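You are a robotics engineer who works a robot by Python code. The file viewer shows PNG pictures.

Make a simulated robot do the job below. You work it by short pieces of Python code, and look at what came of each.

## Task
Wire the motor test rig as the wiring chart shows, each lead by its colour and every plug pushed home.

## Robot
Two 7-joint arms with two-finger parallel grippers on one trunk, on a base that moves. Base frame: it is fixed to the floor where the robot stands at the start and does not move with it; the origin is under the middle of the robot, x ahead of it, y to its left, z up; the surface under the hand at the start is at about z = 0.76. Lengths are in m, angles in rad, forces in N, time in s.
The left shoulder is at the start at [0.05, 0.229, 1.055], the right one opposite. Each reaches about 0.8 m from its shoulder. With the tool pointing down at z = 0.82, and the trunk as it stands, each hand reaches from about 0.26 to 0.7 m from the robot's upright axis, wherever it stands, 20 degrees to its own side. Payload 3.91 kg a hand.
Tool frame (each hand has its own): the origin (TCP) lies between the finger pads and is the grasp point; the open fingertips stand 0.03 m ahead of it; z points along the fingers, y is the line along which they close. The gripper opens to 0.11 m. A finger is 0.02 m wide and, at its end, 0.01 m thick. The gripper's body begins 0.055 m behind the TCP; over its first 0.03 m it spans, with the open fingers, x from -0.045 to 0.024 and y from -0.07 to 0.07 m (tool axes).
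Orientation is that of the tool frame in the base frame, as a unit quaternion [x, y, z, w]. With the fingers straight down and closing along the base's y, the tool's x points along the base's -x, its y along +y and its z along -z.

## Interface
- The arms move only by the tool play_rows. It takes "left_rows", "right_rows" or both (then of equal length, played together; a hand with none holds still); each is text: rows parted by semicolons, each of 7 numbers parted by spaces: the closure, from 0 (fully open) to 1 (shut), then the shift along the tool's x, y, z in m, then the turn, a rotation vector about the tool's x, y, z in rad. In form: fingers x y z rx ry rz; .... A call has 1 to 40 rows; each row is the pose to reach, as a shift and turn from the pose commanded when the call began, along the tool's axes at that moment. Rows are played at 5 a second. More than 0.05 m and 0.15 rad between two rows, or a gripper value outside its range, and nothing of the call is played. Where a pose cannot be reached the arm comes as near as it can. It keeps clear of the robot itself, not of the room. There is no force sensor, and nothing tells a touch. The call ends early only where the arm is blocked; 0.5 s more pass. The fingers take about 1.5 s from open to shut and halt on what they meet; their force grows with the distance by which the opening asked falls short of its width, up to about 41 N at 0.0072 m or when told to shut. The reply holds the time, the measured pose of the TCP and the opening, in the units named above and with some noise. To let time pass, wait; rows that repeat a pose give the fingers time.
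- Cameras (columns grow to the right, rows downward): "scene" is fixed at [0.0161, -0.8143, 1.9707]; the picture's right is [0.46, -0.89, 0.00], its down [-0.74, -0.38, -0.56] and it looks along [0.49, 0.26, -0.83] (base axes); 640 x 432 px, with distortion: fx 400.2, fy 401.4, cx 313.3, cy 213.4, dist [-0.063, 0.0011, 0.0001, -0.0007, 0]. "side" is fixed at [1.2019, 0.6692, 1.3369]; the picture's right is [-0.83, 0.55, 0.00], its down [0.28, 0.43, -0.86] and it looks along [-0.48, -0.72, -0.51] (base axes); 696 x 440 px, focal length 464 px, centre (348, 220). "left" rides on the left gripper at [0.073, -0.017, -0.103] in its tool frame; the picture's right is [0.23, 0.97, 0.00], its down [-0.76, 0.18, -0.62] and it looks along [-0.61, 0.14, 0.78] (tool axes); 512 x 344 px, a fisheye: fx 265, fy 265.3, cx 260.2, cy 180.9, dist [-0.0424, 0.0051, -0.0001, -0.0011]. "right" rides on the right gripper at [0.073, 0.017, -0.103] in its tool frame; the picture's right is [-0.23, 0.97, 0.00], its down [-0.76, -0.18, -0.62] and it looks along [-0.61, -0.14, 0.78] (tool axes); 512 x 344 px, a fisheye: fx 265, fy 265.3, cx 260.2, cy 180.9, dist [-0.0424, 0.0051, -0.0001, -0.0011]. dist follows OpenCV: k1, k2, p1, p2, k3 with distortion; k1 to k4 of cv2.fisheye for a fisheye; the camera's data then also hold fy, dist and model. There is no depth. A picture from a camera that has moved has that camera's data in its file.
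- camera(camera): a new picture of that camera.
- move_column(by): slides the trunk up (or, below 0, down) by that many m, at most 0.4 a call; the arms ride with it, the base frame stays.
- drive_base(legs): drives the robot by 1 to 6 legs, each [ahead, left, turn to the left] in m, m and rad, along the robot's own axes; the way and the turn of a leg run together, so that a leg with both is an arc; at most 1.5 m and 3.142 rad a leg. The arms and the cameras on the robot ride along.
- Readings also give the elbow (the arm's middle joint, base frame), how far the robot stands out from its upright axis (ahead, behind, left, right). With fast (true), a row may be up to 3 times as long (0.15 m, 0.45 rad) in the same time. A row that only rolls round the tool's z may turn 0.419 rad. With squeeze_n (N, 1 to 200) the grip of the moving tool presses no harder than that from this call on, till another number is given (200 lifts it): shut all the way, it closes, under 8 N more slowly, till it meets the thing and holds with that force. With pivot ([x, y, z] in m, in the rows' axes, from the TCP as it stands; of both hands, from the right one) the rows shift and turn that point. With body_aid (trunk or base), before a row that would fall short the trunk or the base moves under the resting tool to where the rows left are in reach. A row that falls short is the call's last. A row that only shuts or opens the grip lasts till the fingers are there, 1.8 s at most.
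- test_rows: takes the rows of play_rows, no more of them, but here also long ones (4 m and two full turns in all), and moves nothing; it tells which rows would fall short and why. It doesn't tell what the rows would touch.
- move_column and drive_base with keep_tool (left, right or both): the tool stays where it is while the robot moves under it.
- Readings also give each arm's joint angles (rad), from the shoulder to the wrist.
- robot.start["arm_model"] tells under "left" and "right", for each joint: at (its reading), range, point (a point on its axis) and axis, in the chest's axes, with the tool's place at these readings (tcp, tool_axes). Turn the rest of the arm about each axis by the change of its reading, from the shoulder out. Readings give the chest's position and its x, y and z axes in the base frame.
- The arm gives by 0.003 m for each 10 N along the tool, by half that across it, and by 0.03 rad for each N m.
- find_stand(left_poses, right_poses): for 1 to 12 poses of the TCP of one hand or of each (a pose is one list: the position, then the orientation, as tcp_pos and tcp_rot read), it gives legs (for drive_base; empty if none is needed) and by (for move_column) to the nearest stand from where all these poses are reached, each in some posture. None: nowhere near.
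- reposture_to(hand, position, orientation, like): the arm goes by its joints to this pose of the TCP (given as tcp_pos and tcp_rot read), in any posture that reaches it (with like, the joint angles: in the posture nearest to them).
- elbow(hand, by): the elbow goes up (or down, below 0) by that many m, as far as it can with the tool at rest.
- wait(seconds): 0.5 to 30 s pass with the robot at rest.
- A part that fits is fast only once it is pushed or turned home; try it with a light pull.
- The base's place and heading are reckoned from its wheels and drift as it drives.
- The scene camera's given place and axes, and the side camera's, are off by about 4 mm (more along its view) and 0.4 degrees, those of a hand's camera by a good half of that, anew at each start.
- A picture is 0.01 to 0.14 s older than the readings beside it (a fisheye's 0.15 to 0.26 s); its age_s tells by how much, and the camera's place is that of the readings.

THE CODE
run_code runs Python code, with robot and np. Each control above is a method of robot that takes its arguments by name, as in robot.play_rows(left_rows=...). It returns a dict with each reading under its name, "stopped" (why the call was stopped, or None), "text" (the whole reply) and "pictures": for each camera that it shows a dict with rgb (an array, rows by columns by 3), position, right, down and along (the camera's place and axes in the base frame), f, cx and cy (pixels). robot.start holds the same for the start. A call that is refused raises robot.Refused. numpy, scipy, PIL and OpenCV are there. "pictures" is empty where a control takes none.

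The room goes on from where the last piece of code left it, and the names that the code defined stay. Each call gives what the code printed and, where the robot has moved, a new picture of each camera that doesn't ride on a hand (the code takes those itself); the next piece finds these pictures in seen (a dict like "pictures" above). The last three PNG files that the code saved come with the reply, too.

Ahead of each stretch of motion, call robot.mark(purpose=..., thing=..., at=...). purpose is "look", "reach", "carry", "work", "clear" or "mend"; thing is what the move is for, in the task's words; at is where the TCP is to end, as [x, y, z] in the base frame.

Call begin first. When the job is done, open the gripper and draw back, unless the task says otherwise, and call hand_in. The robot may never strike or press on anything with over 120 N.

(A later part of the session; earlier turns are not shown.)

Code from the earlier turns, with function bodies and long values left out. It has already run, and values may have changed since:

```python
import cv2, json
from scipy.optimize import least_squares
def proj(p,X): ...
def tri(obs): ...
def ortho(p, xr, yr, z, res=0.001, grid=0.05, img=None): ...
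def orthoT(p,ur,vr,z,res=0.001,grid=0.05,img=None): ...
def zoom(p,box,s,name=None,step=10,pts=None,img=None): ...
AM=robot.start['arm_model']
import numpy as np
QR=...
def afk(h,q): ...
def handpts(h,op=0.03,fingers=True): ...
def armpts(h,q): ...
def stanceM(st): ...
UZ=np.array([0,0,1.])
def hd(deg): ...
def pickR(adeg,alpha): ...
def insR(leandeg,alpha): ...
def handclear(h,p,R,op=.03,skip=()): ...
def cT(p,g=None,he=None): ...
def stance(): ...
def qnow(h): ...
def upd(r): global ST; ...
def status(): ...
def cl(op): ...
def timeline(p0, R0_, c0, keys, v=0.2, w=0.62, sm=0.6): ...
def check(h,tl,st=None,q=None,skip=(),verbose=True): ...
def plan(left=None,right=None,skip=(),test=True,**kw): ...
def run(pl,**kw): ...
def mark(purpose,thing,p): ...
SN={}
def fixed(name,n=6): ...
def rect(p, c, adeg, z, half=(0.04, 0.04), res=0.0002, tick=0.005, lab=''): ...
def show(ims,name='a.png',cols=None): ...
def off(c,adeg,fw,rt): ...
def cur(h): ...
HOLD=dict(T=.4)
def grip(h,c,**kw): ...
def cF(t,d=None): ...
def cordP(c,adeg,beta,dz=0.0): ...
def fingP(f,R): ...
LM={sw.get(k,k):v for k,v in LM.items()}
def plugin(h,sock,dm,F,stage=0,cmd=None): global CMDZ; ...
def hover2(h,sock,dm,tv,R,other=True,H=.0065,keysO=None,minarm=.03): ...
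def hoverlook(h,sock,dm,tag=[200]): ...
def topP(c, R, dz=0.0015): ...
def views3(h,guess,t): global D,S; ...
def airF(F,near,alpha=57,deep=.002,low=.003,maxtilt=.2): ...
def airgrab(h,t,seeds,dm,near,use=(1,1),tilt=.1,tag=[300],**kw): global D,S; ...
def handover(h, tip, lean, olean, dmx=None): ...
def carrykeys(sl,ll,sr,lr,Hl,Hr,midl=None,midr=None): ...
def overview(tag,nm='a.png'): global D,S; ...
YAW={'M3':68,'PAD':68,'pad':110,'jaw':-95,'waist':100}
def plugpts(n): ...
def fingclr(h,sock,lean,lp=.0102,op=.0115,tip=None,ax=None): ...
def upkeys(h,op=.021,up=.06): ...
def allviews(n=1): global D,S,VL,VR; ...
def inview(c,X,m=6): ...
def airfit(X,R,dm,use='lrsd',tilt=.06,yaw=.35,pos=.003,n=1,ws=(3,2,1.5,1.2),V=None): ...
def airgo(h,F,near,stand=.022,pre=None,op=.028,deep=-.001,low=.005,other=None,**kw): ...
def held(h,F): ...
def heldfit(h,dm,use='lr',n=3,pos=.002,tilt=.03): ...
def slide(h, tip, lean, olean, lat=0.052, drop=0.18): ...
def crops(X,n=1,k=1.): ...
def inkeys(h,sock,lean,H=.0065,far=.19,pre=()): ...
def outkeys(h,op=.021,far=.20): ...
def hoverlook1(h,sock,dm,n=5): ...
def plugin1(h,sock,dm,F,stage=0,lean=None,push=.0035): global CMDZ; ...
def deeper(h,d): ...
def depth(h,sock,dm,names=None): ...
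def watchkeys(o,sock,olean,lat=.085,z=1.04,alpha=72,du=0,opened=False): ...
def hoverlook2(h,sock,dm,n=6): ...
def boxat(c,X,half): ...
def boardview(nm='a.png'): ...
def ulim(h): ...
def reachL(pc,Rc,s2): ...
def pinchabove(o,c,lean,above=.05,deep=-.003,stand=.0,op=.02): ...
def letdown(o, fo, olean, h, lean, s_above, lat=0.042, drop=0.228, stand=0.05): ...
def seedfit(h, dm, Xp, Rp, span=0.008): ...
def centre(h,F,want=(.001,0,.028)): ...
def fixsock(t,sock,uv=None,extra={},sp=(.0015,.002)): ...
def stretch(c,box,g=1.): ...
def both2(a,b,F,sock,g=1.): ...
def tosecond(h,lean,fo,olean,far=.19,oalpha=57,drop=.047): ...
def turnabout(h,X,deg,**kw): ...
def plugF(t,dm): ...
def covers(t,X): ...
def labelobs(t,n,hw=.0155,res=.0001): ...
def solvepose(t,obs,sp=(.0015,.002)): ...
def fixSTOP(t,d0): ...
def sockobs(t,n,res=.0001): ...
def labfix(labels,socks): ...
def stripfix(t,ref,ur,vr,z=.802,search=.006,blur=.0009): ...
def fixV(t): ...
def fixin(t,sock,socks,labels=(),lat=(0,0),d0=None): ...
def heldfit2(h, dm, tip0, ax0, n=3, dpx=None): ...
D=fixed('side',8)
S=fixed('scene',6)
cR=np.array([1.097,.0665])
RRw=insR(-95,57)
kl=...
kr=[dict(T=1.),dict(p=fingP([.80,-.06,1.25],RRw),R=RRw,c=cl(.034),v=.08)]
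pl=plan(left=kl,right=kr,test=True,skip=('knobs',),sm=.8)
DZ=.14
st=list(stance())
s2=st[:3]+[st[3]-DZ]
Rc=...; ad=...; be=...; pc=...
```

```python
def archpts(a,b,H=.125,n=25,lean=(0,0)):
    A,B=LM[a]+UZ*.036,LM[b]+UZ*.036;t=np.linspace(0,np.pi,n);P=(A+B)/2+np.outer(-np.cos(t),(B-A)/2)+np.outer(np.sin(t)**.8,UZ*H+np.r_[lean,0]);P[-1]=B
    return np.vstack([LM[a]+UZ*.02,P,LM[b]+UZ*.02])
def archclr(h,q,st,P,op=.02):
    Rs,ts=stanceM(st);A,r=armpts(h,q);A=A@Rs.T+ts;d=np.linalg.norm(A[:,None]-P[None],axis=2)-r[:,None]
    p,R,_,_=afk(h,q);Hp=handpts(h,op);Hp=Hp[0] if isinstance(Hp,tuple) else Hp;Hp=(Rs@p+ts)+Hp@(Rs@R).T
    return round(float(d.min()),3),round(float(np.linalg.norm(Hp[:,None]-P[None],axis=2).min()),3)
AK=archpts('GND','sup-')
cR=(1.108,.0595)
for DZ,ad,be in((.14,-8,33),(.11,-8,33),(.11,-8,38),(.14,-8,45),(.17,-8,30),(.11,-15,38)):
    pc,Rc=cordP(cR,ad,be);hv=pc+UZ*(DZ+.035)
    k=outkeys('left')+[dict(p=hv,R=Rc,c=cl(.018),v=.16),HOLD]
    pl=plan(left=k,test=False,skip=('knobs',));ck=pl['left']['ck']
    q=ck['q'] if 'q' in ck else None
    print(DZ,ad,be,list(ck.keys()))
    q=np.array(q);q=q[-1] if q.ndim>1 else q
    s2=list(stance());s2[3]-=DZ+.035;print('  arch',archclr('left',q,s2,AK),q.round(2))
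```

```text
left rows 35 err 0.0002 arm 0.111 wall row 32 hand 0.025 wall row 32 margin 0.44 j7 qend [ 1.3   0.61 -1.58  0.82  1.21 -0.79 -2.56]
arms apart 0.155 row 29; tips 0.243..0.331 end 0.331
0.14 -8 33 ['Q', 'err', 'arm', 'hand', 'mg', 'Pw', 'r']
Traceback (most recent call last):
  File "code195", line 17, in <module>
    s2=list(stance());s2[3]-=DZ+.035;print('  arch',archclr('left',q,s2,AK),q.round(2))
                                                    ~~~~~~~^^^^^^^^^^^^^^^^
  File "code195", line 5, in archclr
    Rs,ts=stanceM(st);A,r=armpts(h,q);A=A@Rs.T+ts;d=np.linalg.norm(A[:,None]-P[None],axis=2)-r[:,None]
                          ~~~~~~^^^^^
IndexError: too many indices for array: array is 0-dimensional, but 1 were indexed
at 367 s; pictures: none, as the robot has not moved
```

```python
for DZ,ad,be in((.14,-8,33),(.11,-8,33),(.11,-8,38),(.14,-8,45),(.17,-8,30),(.11,-15,38),(.09,-8,40)):
    pc,Rc=cordP(cR,ad,be);hv=pc+UZ*(DZ+.035)
    k=outkeys('left')+[dict(p=hv,R=Rc,c=cl(.018),v=.16),HOLD]
    pl=plan(left=k,test=False,skip=('knobs',));ck=pl['left']['ck']
    q=np.array(ck['Q'])[-1]
    s2=list(stance());s2[3]-=DZ+.035;print(DZ,ad,be,'  arch',archclr('left',q,s2,AK),q.round(2))
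```

```text
left rows 35 err 0.0002 arm 0.111 wall row 32 hand 0.025 wall row 32 margin 0.44 j7 qend [ 1.3   0.61 -1.58  0.82  1.21 -0.79 -2.56]
arms apart 0.155 row 29; tips 0.243..0.331 end 0.331
Traceback (most recent call last):
  File "code196", line 6, in <module>
    s2=list(stance());s2[3]-=DZ+.035;print(DZ,ad,be,'  arch',archclr('left',q,s2,AK),q.round(2))
                                                             ~~~~~~~^^^^^^^^^^^^^^^^
  File "code195", line 6, in archclr
    p,R,_,_=afk(h,q);Hp=handpts(h,op);Hp=Hp[0] if isinstance(Hp,tuple) else Hp;Hp=(Rs@p+ts)+Hp@(Rs@R).T
                                                                                            ~~^~~~~~~~~
ValueError: matmul: Input operand 1 has a mismatch in its core dimension 0, with gufunc signature (n?,k),(k,m?)->(n?,m?) (size 3 is different from 4)
at 367 s; pictures: none, as the robot has not moved
```

```python
def archclr(h,q,st,P,op=.02):
    Rs,ts=stanceM(st);A,r=armpts(h,q);A=A@Rs.T+ts;d=np.linalg.norm(A[:,None]-P[None],axis=2)-r[:,None]
    p,R,_,_=afk(h,q);Hq=np.array(handpts(h,op));Hp=(Rs@p+ts)+Hq[:,:3]@(Rs@R).T
    return round(float(d.min()),3),round(float((np.linalg.norm(Hp[:,None]-P[None],axis=2)-Hq[:,3:4]).min()),3)
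for DZ,ad,be in((.14,-8,33),(.11,-8,33),(.11,-8,38),(.14,-8,45),(.17,-8,30),(.11,-15,38),(.09,-8,40)):
    pc,Rc=cordP(cR,ad,be);hv=pc+UZ*(DZ+.035)
    k=outkeys('left')+[dict(p=hv,R=Rc,c=cl(.018),v=.16),HOLD]
    pl=plan(left=k,test=False,skip=('knobs',));ck=pl['left']['ck']
    q=np.array(ck['Q'])[-1]
    s2=list(stance());s2[3]-=DZ+.035;print(DZ,ad,be,'  arch',archclr('left',q,s2,AK),q.round(2))
```

```text
left rows 35 err 0.0002 arm 0.111 wall row 32 hand 0.025 wall row 32 margin 0.44 j7 qend [ 1.3   0.61 -1.58  0.82  1.21 -0.79 -2.56]
arms apart 0.155 row 29; tips 0.243..0.331 end 0.331
0.14 -8 33   arch (0.045, 0.073) [ 1.3   0.61 -1.58  0.82  1.21 -0.79 -2.56]
left rows 35 err 0.0002 arm 0.111 wall row 32 hand 0.025 wall row 32 margin 0.41 j7 qend [ 1.25  0.57 -1.59  0.73  1.23 -0.73 -2.59]
arms apart 0.159 row 28; tips 0.243..0.343 end 0.343
0.11 -8 33   arch (0.044, 0.073) [ 1.25  0.57 -1.59  0.73  1.23 -0.73 -2.59]
left rows 35 err 0.0002 arm 0.127 wall row 32 hand 0.025 mods row 3 margin 0.60 j7 qend [ 1.25  0.62 -1.64  0.85  1.08 -0.64 -2.41]
arms apart 0.150 row 30; tips 0.243..0.342 end 0.342
0.11 -8 38   arch (0.033, 0.059) [ 1.25  0.62 -1.64  0.85  1.08 -0.64 -2.41]
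left rows 36 err 0.0002 arm 0.148 wall row 32 hand 0.025 mods row 3 margin 0.87 j7 qend [ 1.28  0.72 -1.68  1.05  0.84 -0.62 -2.14]
arms apart 0.138 row 28; tips 0.243..0.329 end 0.329
0.14 -8 45   arch (0.011, 0.041) [ 1.28  0.72 -1.68  1.05  0.84 -0.62 -2.14]
left rows 35 err 0.0002 arm 0.101 wall row 32 hand 0.016 wall row 32 margin 0.37 j7 qend [ 1.36  0.61 -1.55  0.8   1.26 -0.9  -2.63]
arms apart 0.159 row 30; tips 0.243..0.322 end 0.322
0.17 -8 30   arch (0.047, 0.082) [ 1.36  0.61 -1.55  0.8   1.26 -0.9  -2.63]
left rows 36 err 0.0002 arm 0.124 wall row 33 hand 0.025 mods row 3 margin 0.35 j7 qend [ 1.23  0.64 -1.59  0.84  1.2  -0.6  -2.65]
arms apart 0.162 row 28; tips 0.243..0.342 end 0.342
0.11 -15 38   arch (0.042, 0.065) [ 1.23  0.64 -1.59  0.84  1.2  -0.6  -2.65]
left rows 35 err 0.0002 arm 0.133 wall row 32 hand 0.025 mods row 3 margin 0.67 j7 qend [ 1.22  0.61 -1.67  0.82  1.03 -0.57 -2.34]
arms apart 0.148 row 29; tips 0.243..0.351 end 0.351
0.09 -8 40   arch (0.027, 0.054) [ 1.22  0.61 -1.67  0.82  1.03 -0.57 -2.34]
at 367 s; pictures: none, as the robot has not moved
```

```python
DZ,ad,be=.11,-8,35
pc,Rc=cordP(cR,ad,be);hv=pc+UZ*(DZ+.035)
Rr=insR(-95,57)
k=outkeys('left')+[dict(p=hv,R=Rc,c=cl(.018),v=.16),HOLD]
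kr=[dict(T=.6),dict(p=fingP([.80,-.08,1.22],Rr),R=Rr,c=cl(.034),v=.08)]
pl=plan(left=k,right=kr,skip=('knobs',))
assert max(pl[x]['ck']['err'] for x in pl)<.002
THING='red lead';mark('reach','red lead, cord at its bend',pc);run(pl)
V=allviews(2);status();boardview('a.png')
show([zoom(SN[VL],(0,0,512,344),1.6,None,50),zoom(SN[VR],(0,0,512,344),1.6,None,50)],'b.png')
show([rect(cT(VL),cR,ad,.762,res=.00016),rect(D,cR,ad,.762,res=.00016),rect(S,cR,ad,.762,res=.00016)],'c.png')
```

```text
left rows 35 err 0.0002 arm 0.118 wall row 32 hand 0.025 mods row 3 margin 0.48 j7 qend [ 1.25  0.59 -1.61  0.78  1.17 -0.69 -2.52]
right rows 35 err 0.0002 arm 0.196 sign row 0 hand 0.108 sign row 0 margin 0.35 j2 qend [ 1.83  0.1  -1.54  1.23  2.17 -1.27 -0.71]
arms apart 0.204 row 0; tips 0.293..0.463 end 0.463
test: every row is in reach
["left joints allow a turn about the tool's z of: [0.524, -6.283]", "right joints allow a turn about the tool's z of: [4.014, -2.269]"]
left off target [-0.4 -0.8  1.6] mm [0.003  0.0003 0.0013] q [ 1.25  0.59 -1.61  0.78  1.17 -0.7  -2.51] op 0.0177
right off target [ 1.  -0.6  1.4] mm [-0.0014  0.009  -0.0077] q [ 1.82  0.1  -1.53  1.23  2.15 -1.28 -0.7 ] op 0.0339
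t 374.1 stance [ 0.3218 -0.0527 -0.346   1.2792]
left p [1.0987 0.06   0.9369] z [ 0.568 -0.077 -0.82 ] x [ 0.811 -0.115  0.573] op 0.0177 q [ 1.25  0.59 -1.61  0.78  1.17 -0.7  -2.51] armclr 0.118 wall
right p [ 0.7995 -0.0969  1.2466] z [ 0.044  0.541 -0.84 ] x [-0.084 -0.836 -0.543] op 0.0339 q [ 1.82  0.1  -1.53  1.23  2.15 -1.28 -0.7 ] armclr 0.274 sign
at 374 s; pictures: scene, side, a.png, b.png, c.png
```

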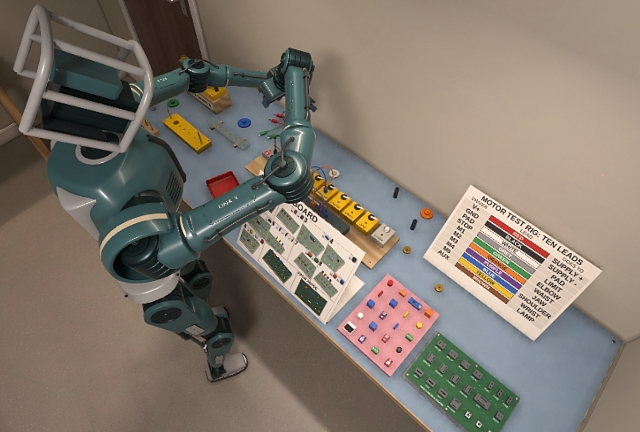

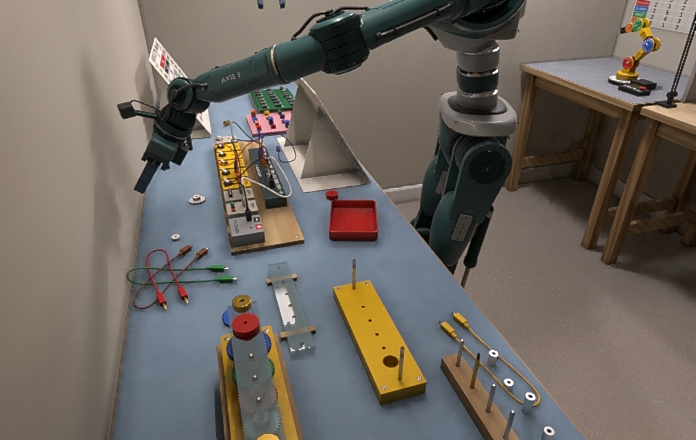

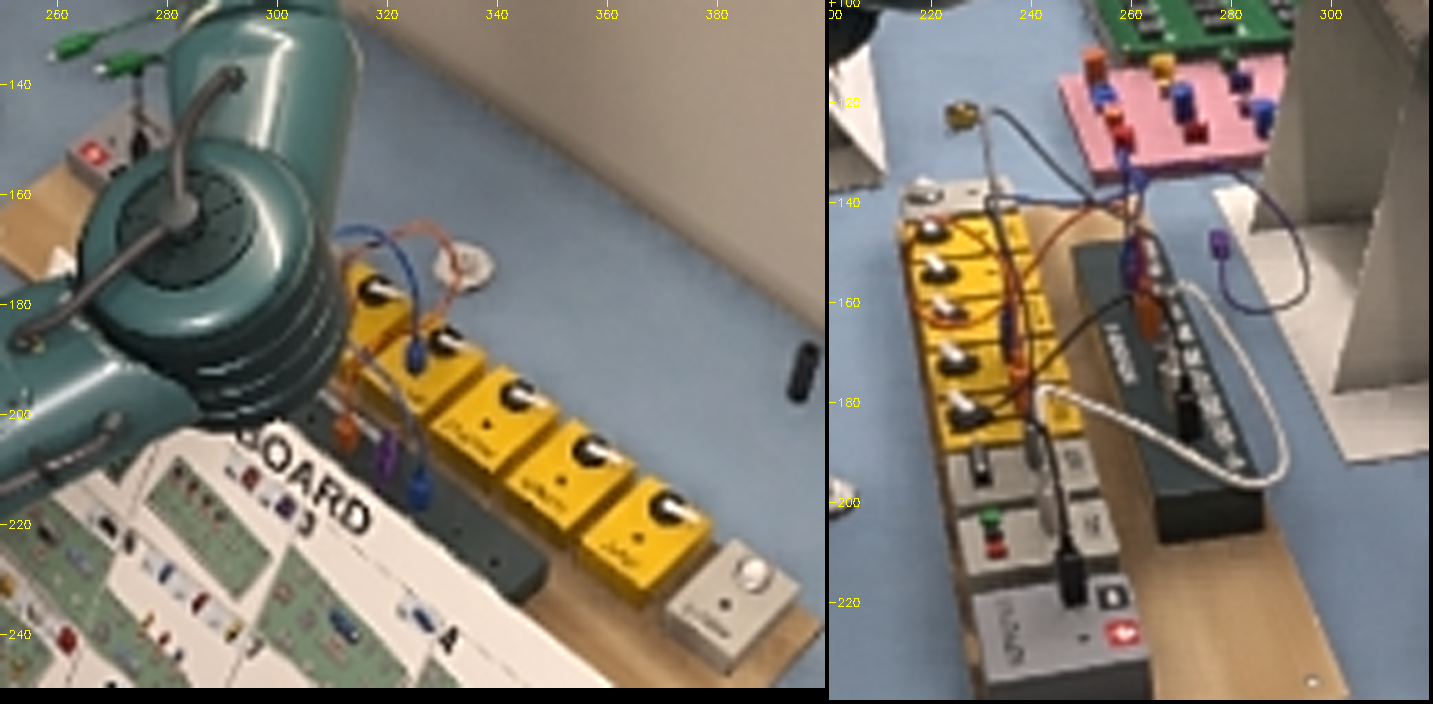

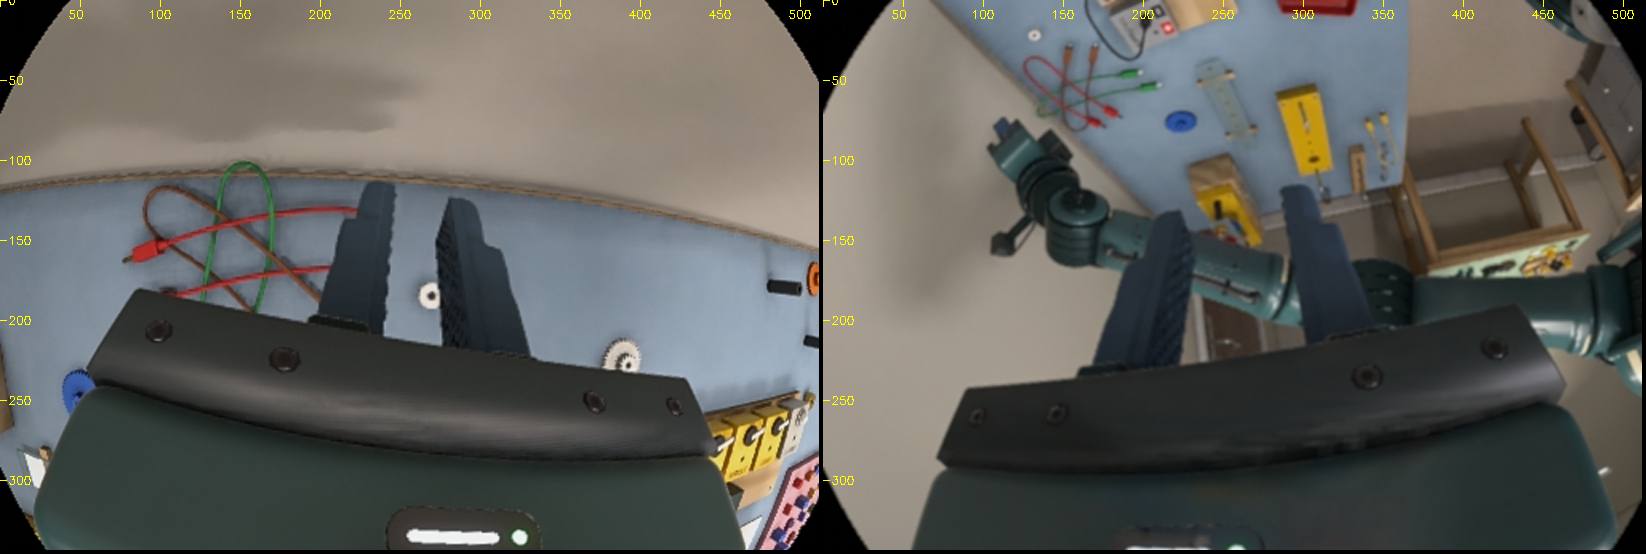

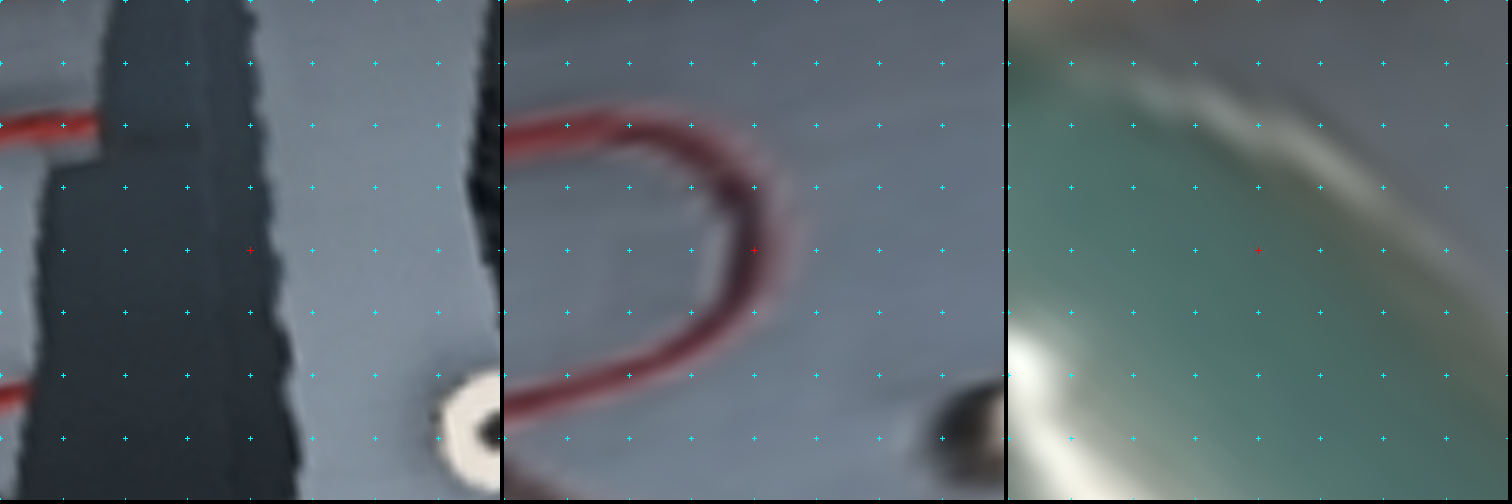

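```python
r=upd(robot.move_column(by=-DZ));status()
V=allviews(2)
show([rect(cT(VL),cR,ad,.762,res=.00016),rect(D,cR,ad,.762,res=.00016),zoom(D,(110,100,330,290),2.6,None,20)],'a.png')
```

```text
t 376.0 stance [ 0.3203 -0.0542 -0.346   1.1658]
left p [1.0982 0.0605 0.8283] z [ 0.569 -0.077 -0.819] x [ 0.811 -0.112  0.574] op 0.0177 q [ 1.27  0.59 -1.63  0.79  1.18 -0.7  -2.5 ] armclr 0.117 knobs
right p [ 0.7992 -0.0961  1.1364] z [ 0.045  0.542 -0.839] x [-0.083 -0.835 -0.543] op 0.0339 q [ 1.84  0.1  -1.54  1.22  2.17 -1.27 -0.71] armclr 0.178 sign
at 376 s; pictures: scene, side, a.png
```

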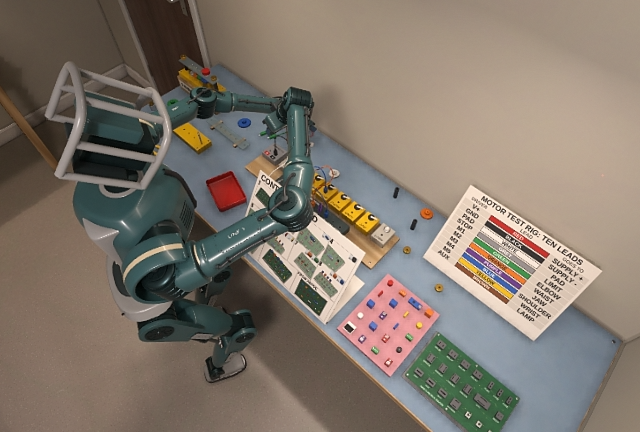

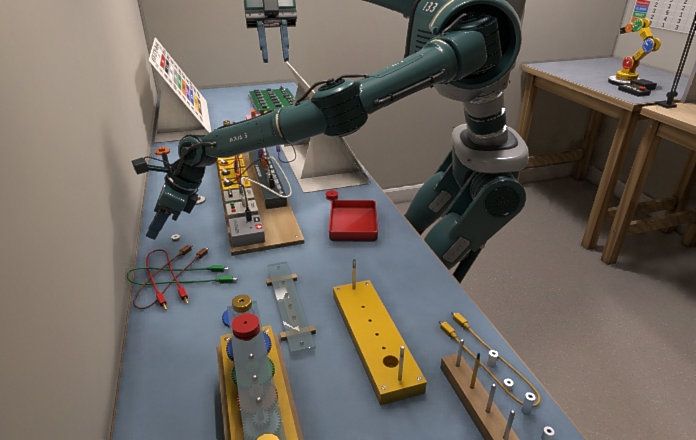

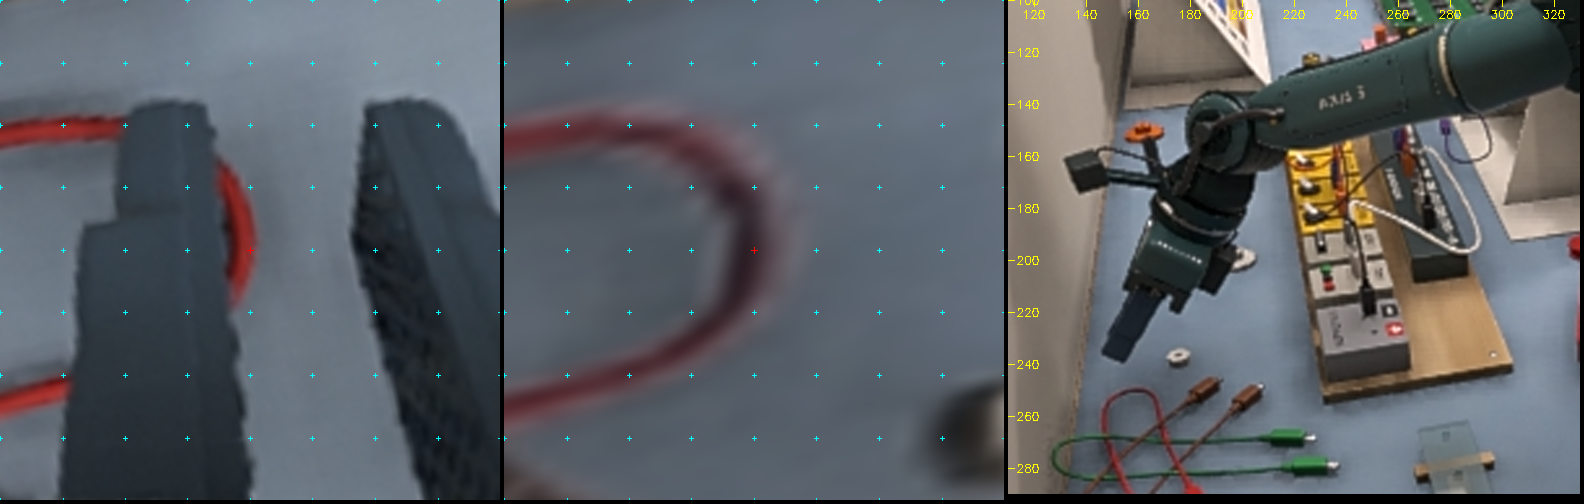

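```python
c2_=off(cR,ad,0,-1.2);pc,Rc=cordP(c2_,ad,be,dz=-.001)
pl=plan(left=[dict(p=pc,R=Rc,v=.05,c=cl(.016)),HOLD],skip=('table',),test=False);run(pl)
grip('left',1.0)
V=allviews(2)
show([rect(cT(VL),cR,ad,.762,res=.00016),rect(D,cR,ad,.762,res=.00016)],'a.png')
```

```text
left rows 9 err 0.0002 arm 0.084 knobs row 6 hand 0.014 wsmall row 6 margin 0.40 j7 qend [ 1.19  0.51 -1.61  0.62  1.24 -0.61 -2.61]
arms apart 0.203 row 6; tips 0.461..0.488 end 0.488
["left joints allow a turn about the tool's z of: [0.349, -5.934]"]
left off target [-0.4 -0.6  1.2] mm [ 0.     -0.0025  0.0015] q [ 1.19  0.52 -1.61  0.64  1.21 -0.61 -2.58] op 0.0162
left opening 0.0023 t 378.6
at 379 s; pictures: scene, side, a.png
```

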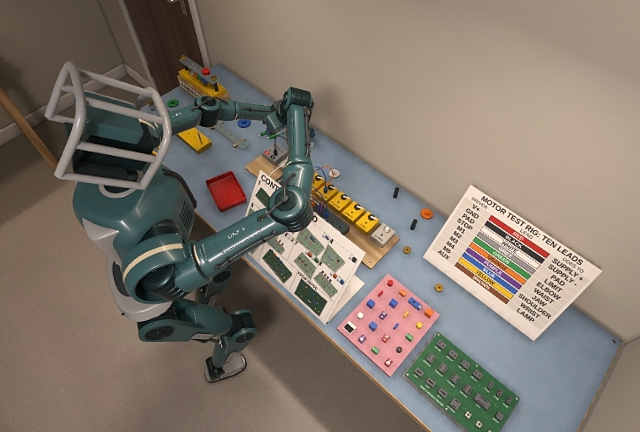

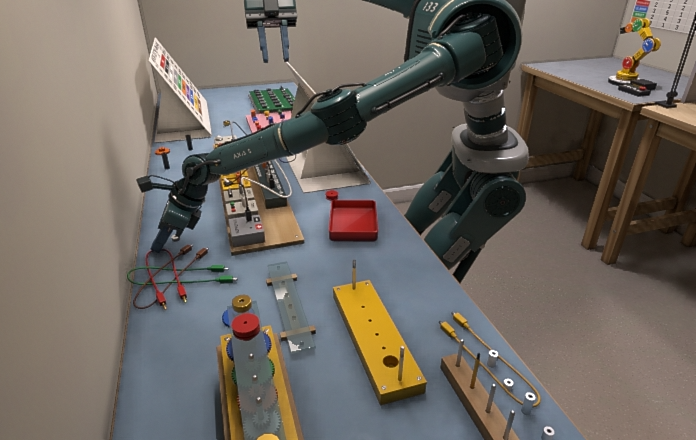

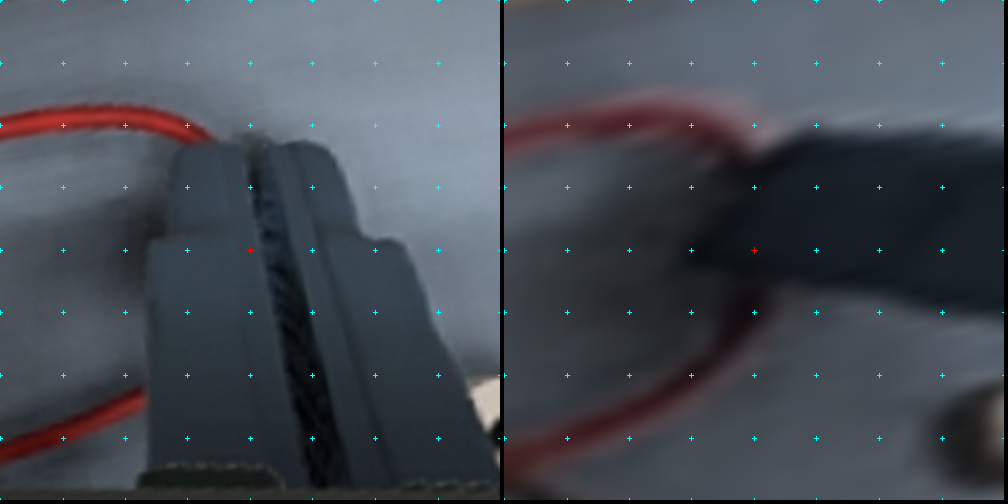

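```python
Rp=insR(90,62);fP=np.array([.82,.05,1.35])
k=[dict(p=pc+[0,.004,.04],v=.07),dict(p=pc+[-.005,.05,.125],v=.12),dict(p=pc+[-.02,.13,.20],v=.14),dict(p=pc+[-.05,.155,.29],v=.14),dict(p=fingP(fP-UZ*DZ,Rp),R=Rp,v=.14),HOLD]
pl=plan(left=k,skip=('table',))
assert pl['left']['ck']['err']<.002
mark('carry','red lead, up between the hands',fingP(fP,Rp));run(pl)
r=upd(robot.move_column(by=DZ));status()
V=crops(fP-UZ*.16+[0,-.03,0],k=2.2)
show([zoom(D,(110,0,360,320),2.6,None,20),zoom(S,(220,30,400,240),4,None,20)],'b.png')
```

```text
left rows 36 err 0.0001 arm 0.086 knobs row 0 hand 0.021 wsmall row 0 margin 0.13 j6 qend [ 2.01  1.05 -1.28  1.56  2.11 -1.81 -0.46]
arms apart 0.155 row 33; tips 0.188..0.486 end 0.188
test: every row is in reach
["left joints allow a turn about the tool's z of: [2.618, -3.491]"]
left off target [ 4.1 -2.7 -0.3] mm [0.0027 0.0089 0.0005] q [ 2.01  1.03 -1.29  1.55  2.11 -1.81 -0.46] op 0.0021
t 388.0 stance [ 0.3213 -0.0517 -0.346   1.2737]
left p [0.825  0.0616 1.3755] z [-0.003 -0.469 -0.883] x [-0.009  0.883 -0.469] op 0.0021 q [ 2.02  1.03 -1.3   1.54  2.11 -1.81 -0.46] armclr 0.284 wall
right p [ 0.7994 -0.0966  1.2443] z [ 0.044  0.542 -0.839] x [-0.084 -0.835 -0.543] op 0.0339 q [ 1.83  0.1  -1.53  1.22  2.17 -1.28 -0.71] armclr 0.273 sign
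at 388 s; pictures: scene, side, a.png, b.png
```

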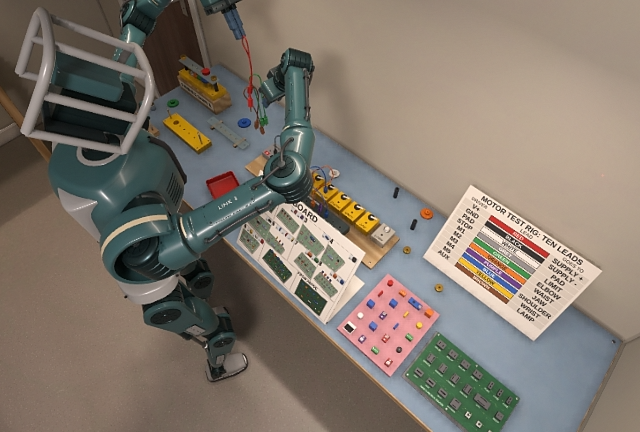

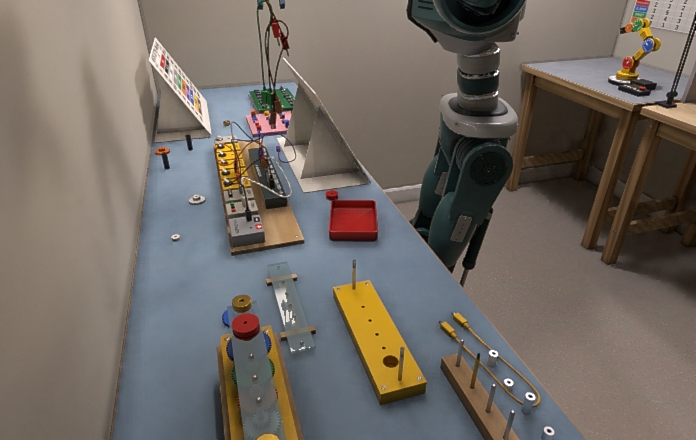

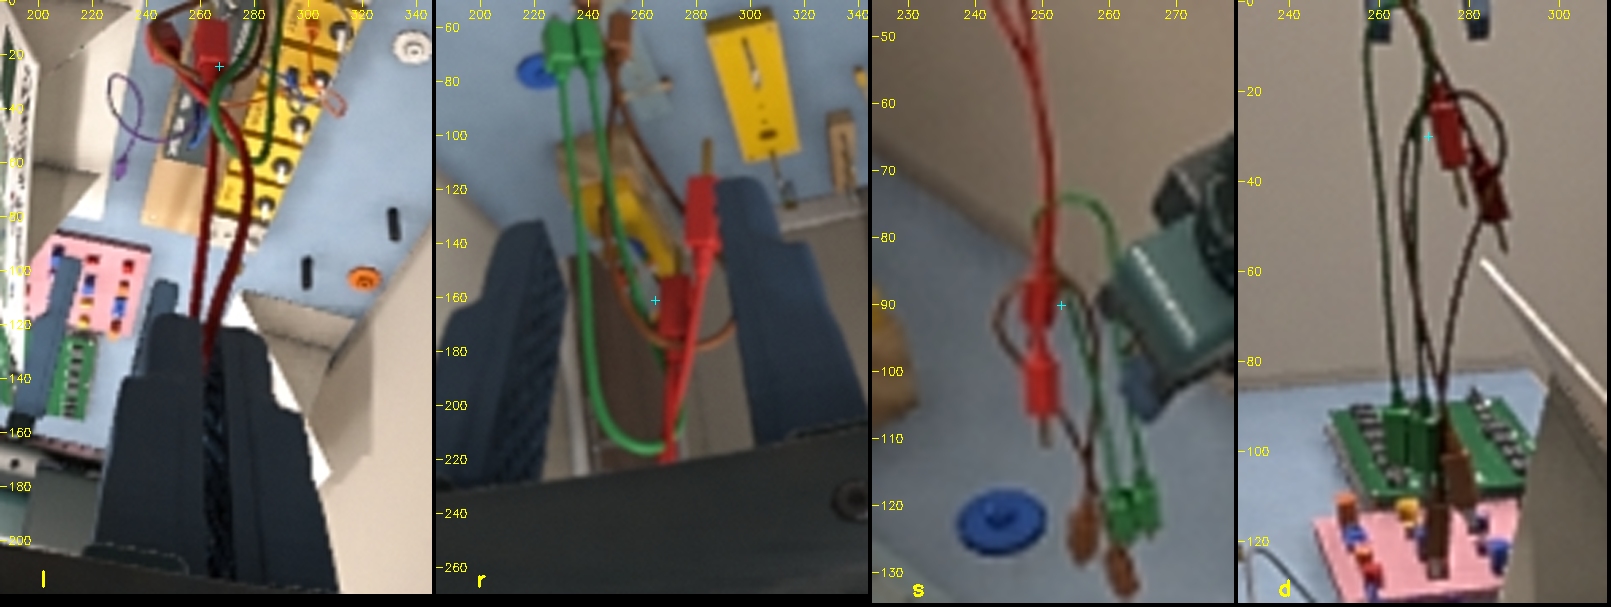

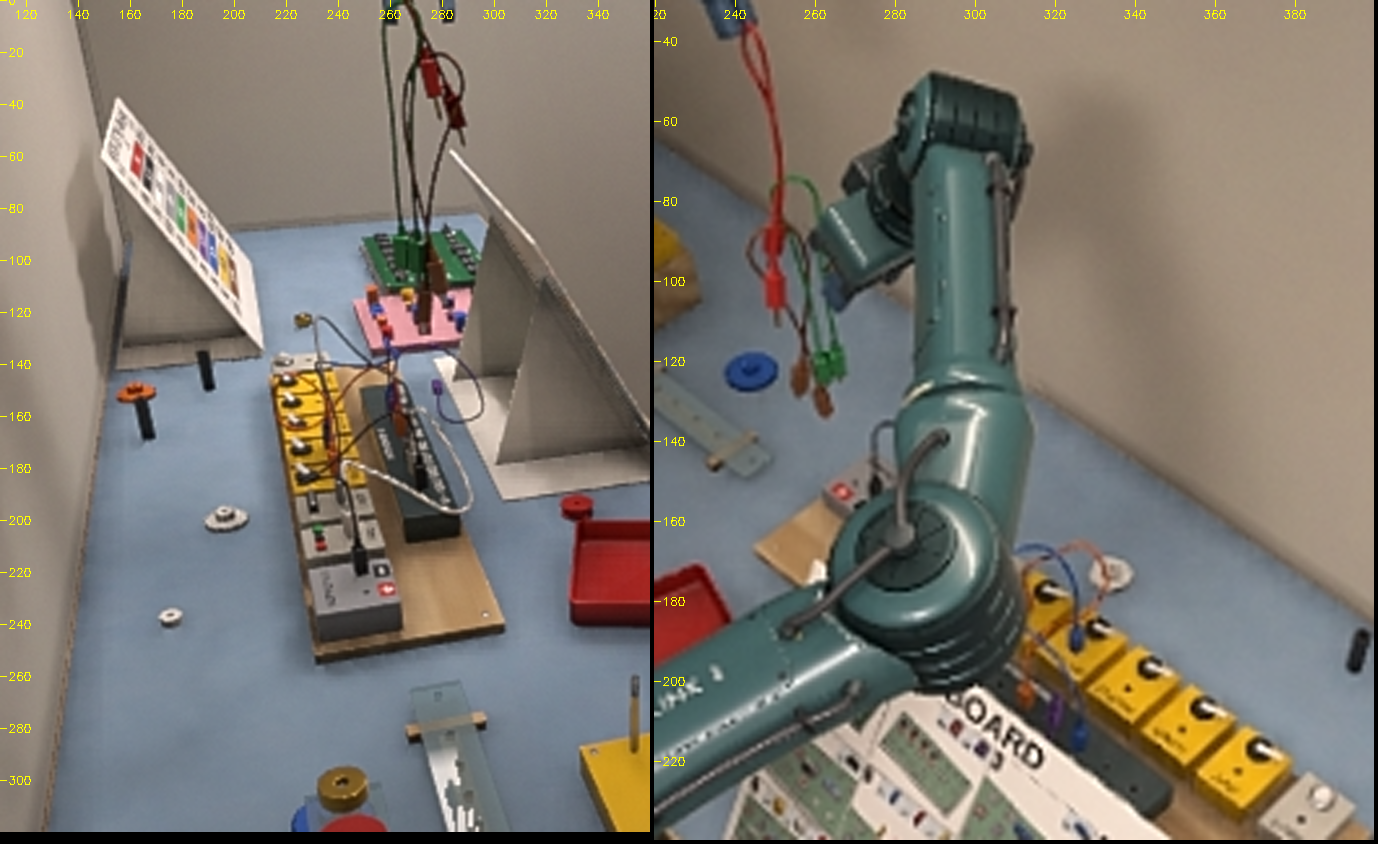

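```python
V=allviews(6)
def gz(c,box,s,g=.75,step=10): return zoom(stretch(c,box,g),box,s,None,step)
show([gz(V['r'],(205,30,315,235),4.4,.85),gz(V['l'],(225,0,305,130),7,.75)],'a.png')
show([gz(V['s'],(230,30,280,140),8.3,.9),gz(V['d'],(250,0,300,135),6.8,.7)],'b.png')
```

```text
at 388 s; pictures: a.png, b.png
```

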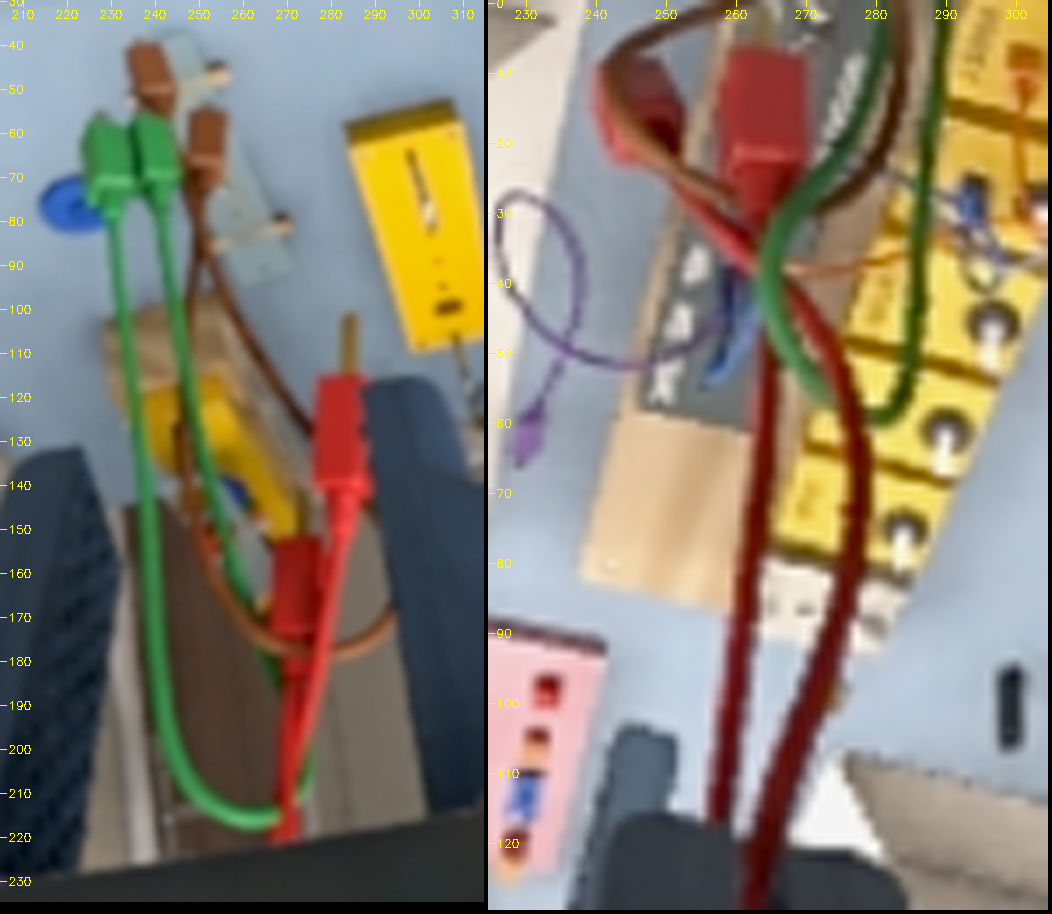

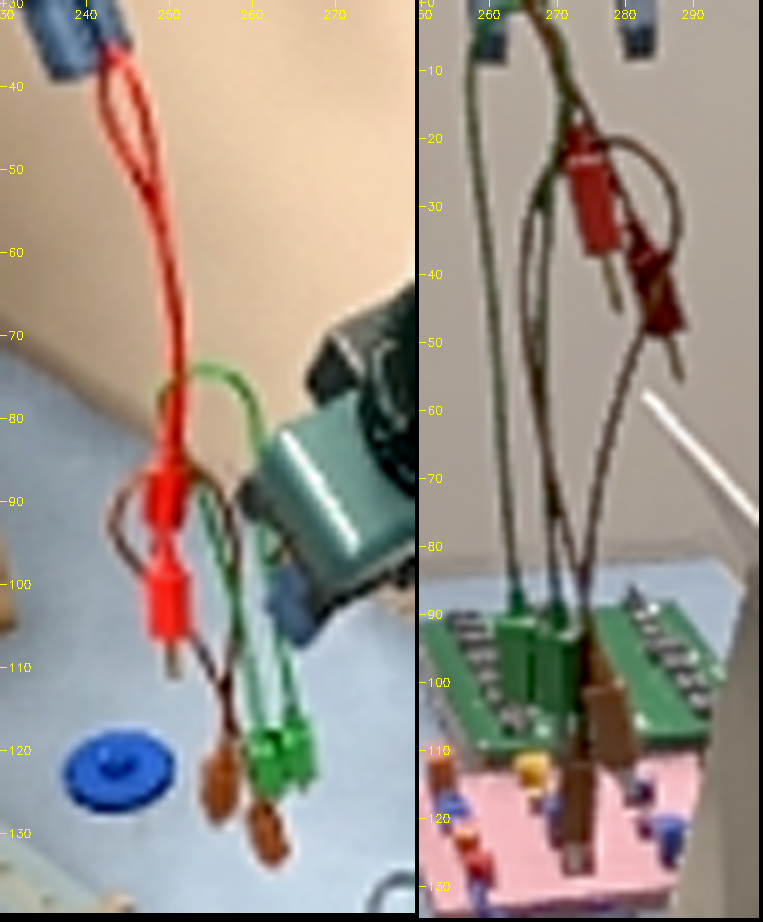

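```python
from scipy.interpolate import CubicSpline
cv={'r':lambda P:np.array(P)/4.4+[205-.4,30-.4],'l':lambda P:(np.array(P)-[488,0])/7+[225-.43,-.43],'s':lambda P:np.array(P)/8.3+[230-.44,30-.44],'d':lambda P:(np.array(P)-[419,0])/6.8+[250-.43,-.43]}
def T3(**kw):
    X,e=tri([(V[k],cv[k]([v])[0]) for k,v in kw.items()]);return X,e
for n,kw in dict(redLow=dict(r=(340,435),l=(640,115),s=(167,600),d=(655,283)),redUp=dict(r=(297,585),l=(762,100),s=(165,495),d=(592,200)),g1=dict(r=(110,155),s=(295,755),d=(520,660)),g2=dict(r=(152,150),s=(265,765),d=(560,672)),b1=dict(r=(208,150),s=(220,785),d=(608,720)),b2=dict(r=(148,75),s=(268,835),d=(575,810)),gap=dict(r=(250,818),l=(875,418),s=(205,368)),bap=dict(r=(320,655),l=(690,175),s=(160,465),d=(610,138))).items():
    print(n,*T3(**kw))
print([V[k]['position'].round(3) for k in 'lrsd'])
```

```text
redLow [0.7954 0.0103 1.1658] [array([1.36, 0.2 ]), array([-0.55, -0.08]), array([0.02, 0.03]), array([-0.93,  0.21])]
redUp [0.8144 0.0305 1.1904] [array([0.96, 1.24]), array([0.17, 1.71]), array([-0.45,  0.07]), array([-0.49,  1.24])]
g1 [0.8426 0.0094 1.0595] [array([-0.37, -0.25]), array([-0.12, -0.08]), array([ 0.08, -0.03])]
g2 [0.832  0.0157 1.0568] [array([-0.11, -0.07]), array([-0.12,  0.05]), array([-0.14, -0.07])]
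b1 [0.8202 0.0318 1.0455] [array([-0.7 , -0.91]), array([-0.25, -0.34]), array([ 0.21, -0.06])]
b2 [0.8322 0.0219 1.0154] [array([-0.33, -0.67]), array([-0.35, -0.13]), array([-0.26, -0.11])]
gap [0.8339 0.0189 1.2421] [array([-3.5 ,  0.72]), array([-3.88, -2.15]), array([ 0.1 , -0.39])]
bap [0.8091 0.0257 1.2081] [array([ 2.71, -0.69]), array([2.17, 1.75]), array([-0.93,  0.44]), array([-1.53, -0.09])]
[array([0.808, 0.172, 1.434]), array([ 0.772, -0.21 ,  1.291]), array([ 0.245, -0.78 ,  1.973]), array([0.963, 0.975, 1.336])]
at 388 s; pictures: none, as the robot has not moved
```

```python
AN={'A':dict(r=[(340,435),(340,520),(325,620),(305,720),(290,790),(285,840)],l=[(755,905),(775,790),(825,660),(855,540),(852,430),(820,340),(770,275),(720,230),(670,180),(640,115)],s=[(167,600),(168,550),(173,440),(177,360),(167,260)],d=[(655,283),(645,250),(625,200),(580,100),(540,0)]),
'B':dict(r=[(297,585),(292,680),(288,740),(285,840)],l=[(762,100),(762,240),(765,350),(757,520),(740,690),(722,820)],s=[(165,495),(172,440),(177,360),(167,260)],d=[(592,200),(582,130),(560,70),(530,0)]),
'G':dict(r=[(110,155),(118,220),(135,400),(152,560),(165,700),(185,775),(220,812),(260,820),(295,805),(312,770),(280,690),(255,620),(225,545),(195,430),(172,300),(160,210),(152,150)],l=[(940,0),(925,150),(915,330),(905,400),(875,418),(830,405),(790,360),(768,280),(790,210),(840,150),(875,60),(882,0)],s=[(160,430),(162,400),(180,375),(205,368),(235,385),(255,430),(262,540),(280,650),(292,720),(295,755),(200,510),(225,590),(250,680),(262,730),(265,765)],d=[(478,20),(472,100),(485,280),(500,450),(517,610),(520,660),(545,0),(565,60),(560,140),(542,220),(542,380),(552,520),(556,620),(560,672)]),
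'N':dict(r=[(208,150),(200,260),(185,400),(190,500),(215,570),(255,630),(310,655),(360,648),(397,612),(375,505),(310,425),(250,345),(210,265),(165,120),(148,75)],l=[(745,5),(660,25),(615,70),(630,125),(680,170),(730,195),(820,205),(865,170),(895,100),(902,0)],s=[(145,575),(115,540),(112,505),(135,472),(190,468),(220,495),(235,560),(235,650),(228,730),(220,785),(190,635),(225,700),(250,780),(268,835)],d=[(575,145),(610,138),(650,155),(677,210),(665,270),(635,350),(600,480),(585,590),(577,760),(575,810),(550,165),(528,230),(530,370),(555,500),(583,600),(600,670),(608,720)])}
p_,R_=cur('left');pin=p_+R_@[-.008,0,.027];print('pinch',pin)
INIT={'A':[pin,(.832,.04,1.32),(.835,.025,1.275),(.824,.018,1.235),(.807,.013,1.195),(.7954,.0103,1.1658)],'B':[pin,(.823,.035,1.335),(.825,.03,1.29),(.823,.03,1.245),(.818,.03,1.215),(.8144,.0305,1.1904)],
'G':[(.8426,.0094,1.0595),(.845,.01,1.11),(.847,.01,1.17),(.847,.012,1.22),(.836,.02,1.242),(.821,.032,1.228),(.826,.03,1.19),(.833,.022,1.14),(.833,.018,1.1),(.832,.0157,1.0568)],
'N':[(.8202,.0318,1.0455),(.828,.028,1.1),(.835,.025,1.15),(.83,.022,1.19),(.812,.022,1.208),(.795,.028,1.19),(.802,.03,1.155),(.818,.027,1.11),(.827,.024,1.06),(.8322,.0219,1.0154)]}
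def spl(C,n=200):
    C=np.array(C,float);return CubicSpline(np.linspace(0,1,len(C)),C,bc_type='natural')(np.linspace(0,1,n))
CU={}
for n in AN:
    C0=np.array([np.array(x,float) for x in INIT[n]])
    def f(x):
        C=x.reshape(-1,3);P=spl(C,400);out=[]
        for k,a in AN[n].items():
            U=proj(V[k],P);a=cv[k](a);i=np.linalg.norm(U[None]-a[:,None],axis=2).argmin(1).clip(1,398);t=U[i+1]-U[i-1];t/=np.linalg.norm(t,axis=1)[:,None]
            out.append((a-U[i])[:,0]*t[:,1]-(a-U[i])[:,1]*t[:,0])
        w=np.full((len(C),1),1/.015);w[[0,-1]]=1/.002
        return np.r_[np.concatenate(out)/.8,((C-C0)*w).ravel(),(np.diff(P[::20],2,axis=0)/.008).ravel()]
    r_=least_squares(f,C0.ravel(),x_scale=.001,loss='soft_l1',diff_step=1e-4);CU[n]=spl(r_.x.reshape(-1,3));print(n,r_.cost,np.linalg.norm(np.diff(CU[n],axis=0),axis=1).sum());print(CU[n][::16].round(3).tolist())
def draw3(CU,cols,views,c,sc=2400,size=(420,900)):
    ims=[]
    for az in views:
        e=hd(az);rt=np.array([e[1],-e[0],0]);im=np.full((size[1],size[0],3),235,np.uint8);segs=[]
        for n,P in CU.items():
            for i in range(len(P)-1): segs.append(((P[i]-c)@e,n,P[i],P[i+1],P[max(i-1,0)],P[min(i+2,len(P)-1)]))
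        for d,n,a,b,a0,b0 in sorted(segs,key=lambda s:-s[0]):
            px=lambda X:(int(size[0]/2+(X-c)@rt*sc),int(size[1]/2-(X-c)[2]*sc));cv2.line(im,px(a),px(b),(235,235,235),10);cv2.line(im,px(2*a0-a),px(2*b0-b),cols[n],6)
        cv2.putText(im,'looking %d'%az,(5,20),0,.6,(0,0,0),1);ims.append(im)
    return ims
show(draw3(CU,dict(A=(255,0,0),B=(130,0,60),G=(0,160,0),N=(140,90,30)),(90,0,45,135),np.array([.82,.025,1.18])))
for a,b in(('A','B'),('A','G'),('B','G'),('A','N'),('B','N'),('G','N')):
    d=np.linalg.norm(CU[a][30:,None]-CU[b][None],axis=2);i,j=np.unravel_index(d.argmin(),d.shape);print(a,b,d.min().round(4),CU[a][30+i].round(3),CU[b][j].round(3))
```

```text
pinch [0.825  0.0419 1.3554]
A 6.821614442498863 0.2005689531665426
[[0.827, 0.042, 1.355], [0.827, 0.039, 1.34], [0.829, 0.036, 1.325], [0.831, 0.034, 1.31], [0.833, 0.034, 1.295], [0.834, 0.034, 1.279], [0.832, 0.033, 1.262], [0.827, 0.031, 1.244], [0.819, 0.026, 1.226], [0.811, 0.021, 1.209], [0.804, 0.016, 1.193], [0.799, 0.012, 1.181], [0.797, 0.011, 1.17]]
B 4.805922450214675 0.17049663231834775
[[0.825, 0.042, 1.355], [0.825, 0.039, 1.348], [0.824, 0.036, 1.338], [0.825, 0.031, 1.326], [0.825, 0.026, 1.31], [0.825, 0.022, 1.291], [0.825, 0.019, 1.272], [0.824, 0.018, 1.253], [0.822, 0.019, 1.237], [0.82, 0.022, 1.224], [0.818, 0.024, 1.213], [0.816, 0.027, 1.203], [0.815, 0.029, 1.194]]
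G 10.758103298766214 0.38979903178640246
[[0.842, 0.009, 1.059], [0.843, 0.012, 1.1], [0.843, 0.012, 1.143], [0.843, 0.012, 1.185], [0.843, 0.012, 1.222], [0.837, 0.015, 1.24], [0.825, 0.023, 1.242], [0.819, 0.032, 1.23], [0.825, 0.032, 1.202], [0.83, 0.026, 1.169], [0.831, 0.019, 1.134], [0.831, 0.016, 1.102], [0.832, 0.015, 1.07]]
N 9.658418396526606 0.3884349678041087
[[0.82, 0.032, 1.046], [0.826, 0.031, 1.085], [0.832, 0.026, 1.123], [0.835, 0.021, 1.16], [0.829, 0.021, 1.193], [0.813, 0.025, 1.208], [0.797, 0.031, 1.203], [0.791, 0.033, 1.185], [0.8, 0.029, 1.161], [0.813, 0.026, 1.133], [0.822, 0.025, 1.101], [0.826, 0.024, 1.065], [0.83, 0.022, 1.03]]
A B 0.0034 [0.816 0.024 1.22 ] [0.819 0.023 1.219]
A G 0.0032 [0.823 0.029 1.235] [0.82  0.029 1.237]
B G 0.0047 [0.823 0.019 1.242] [0.826 0.022 1.242]
A N 0.0047 [0.811 0.021 1.21 ] [0.813 0.025 1.208]
B N 0.0019 [0.817 0.026 1.207] [0.816 0.024 1.207]
G N 0.0039 [0.831 0.022 1.149] [0.835 0.022 1.149]
at 388 s; pictures: a.png
```

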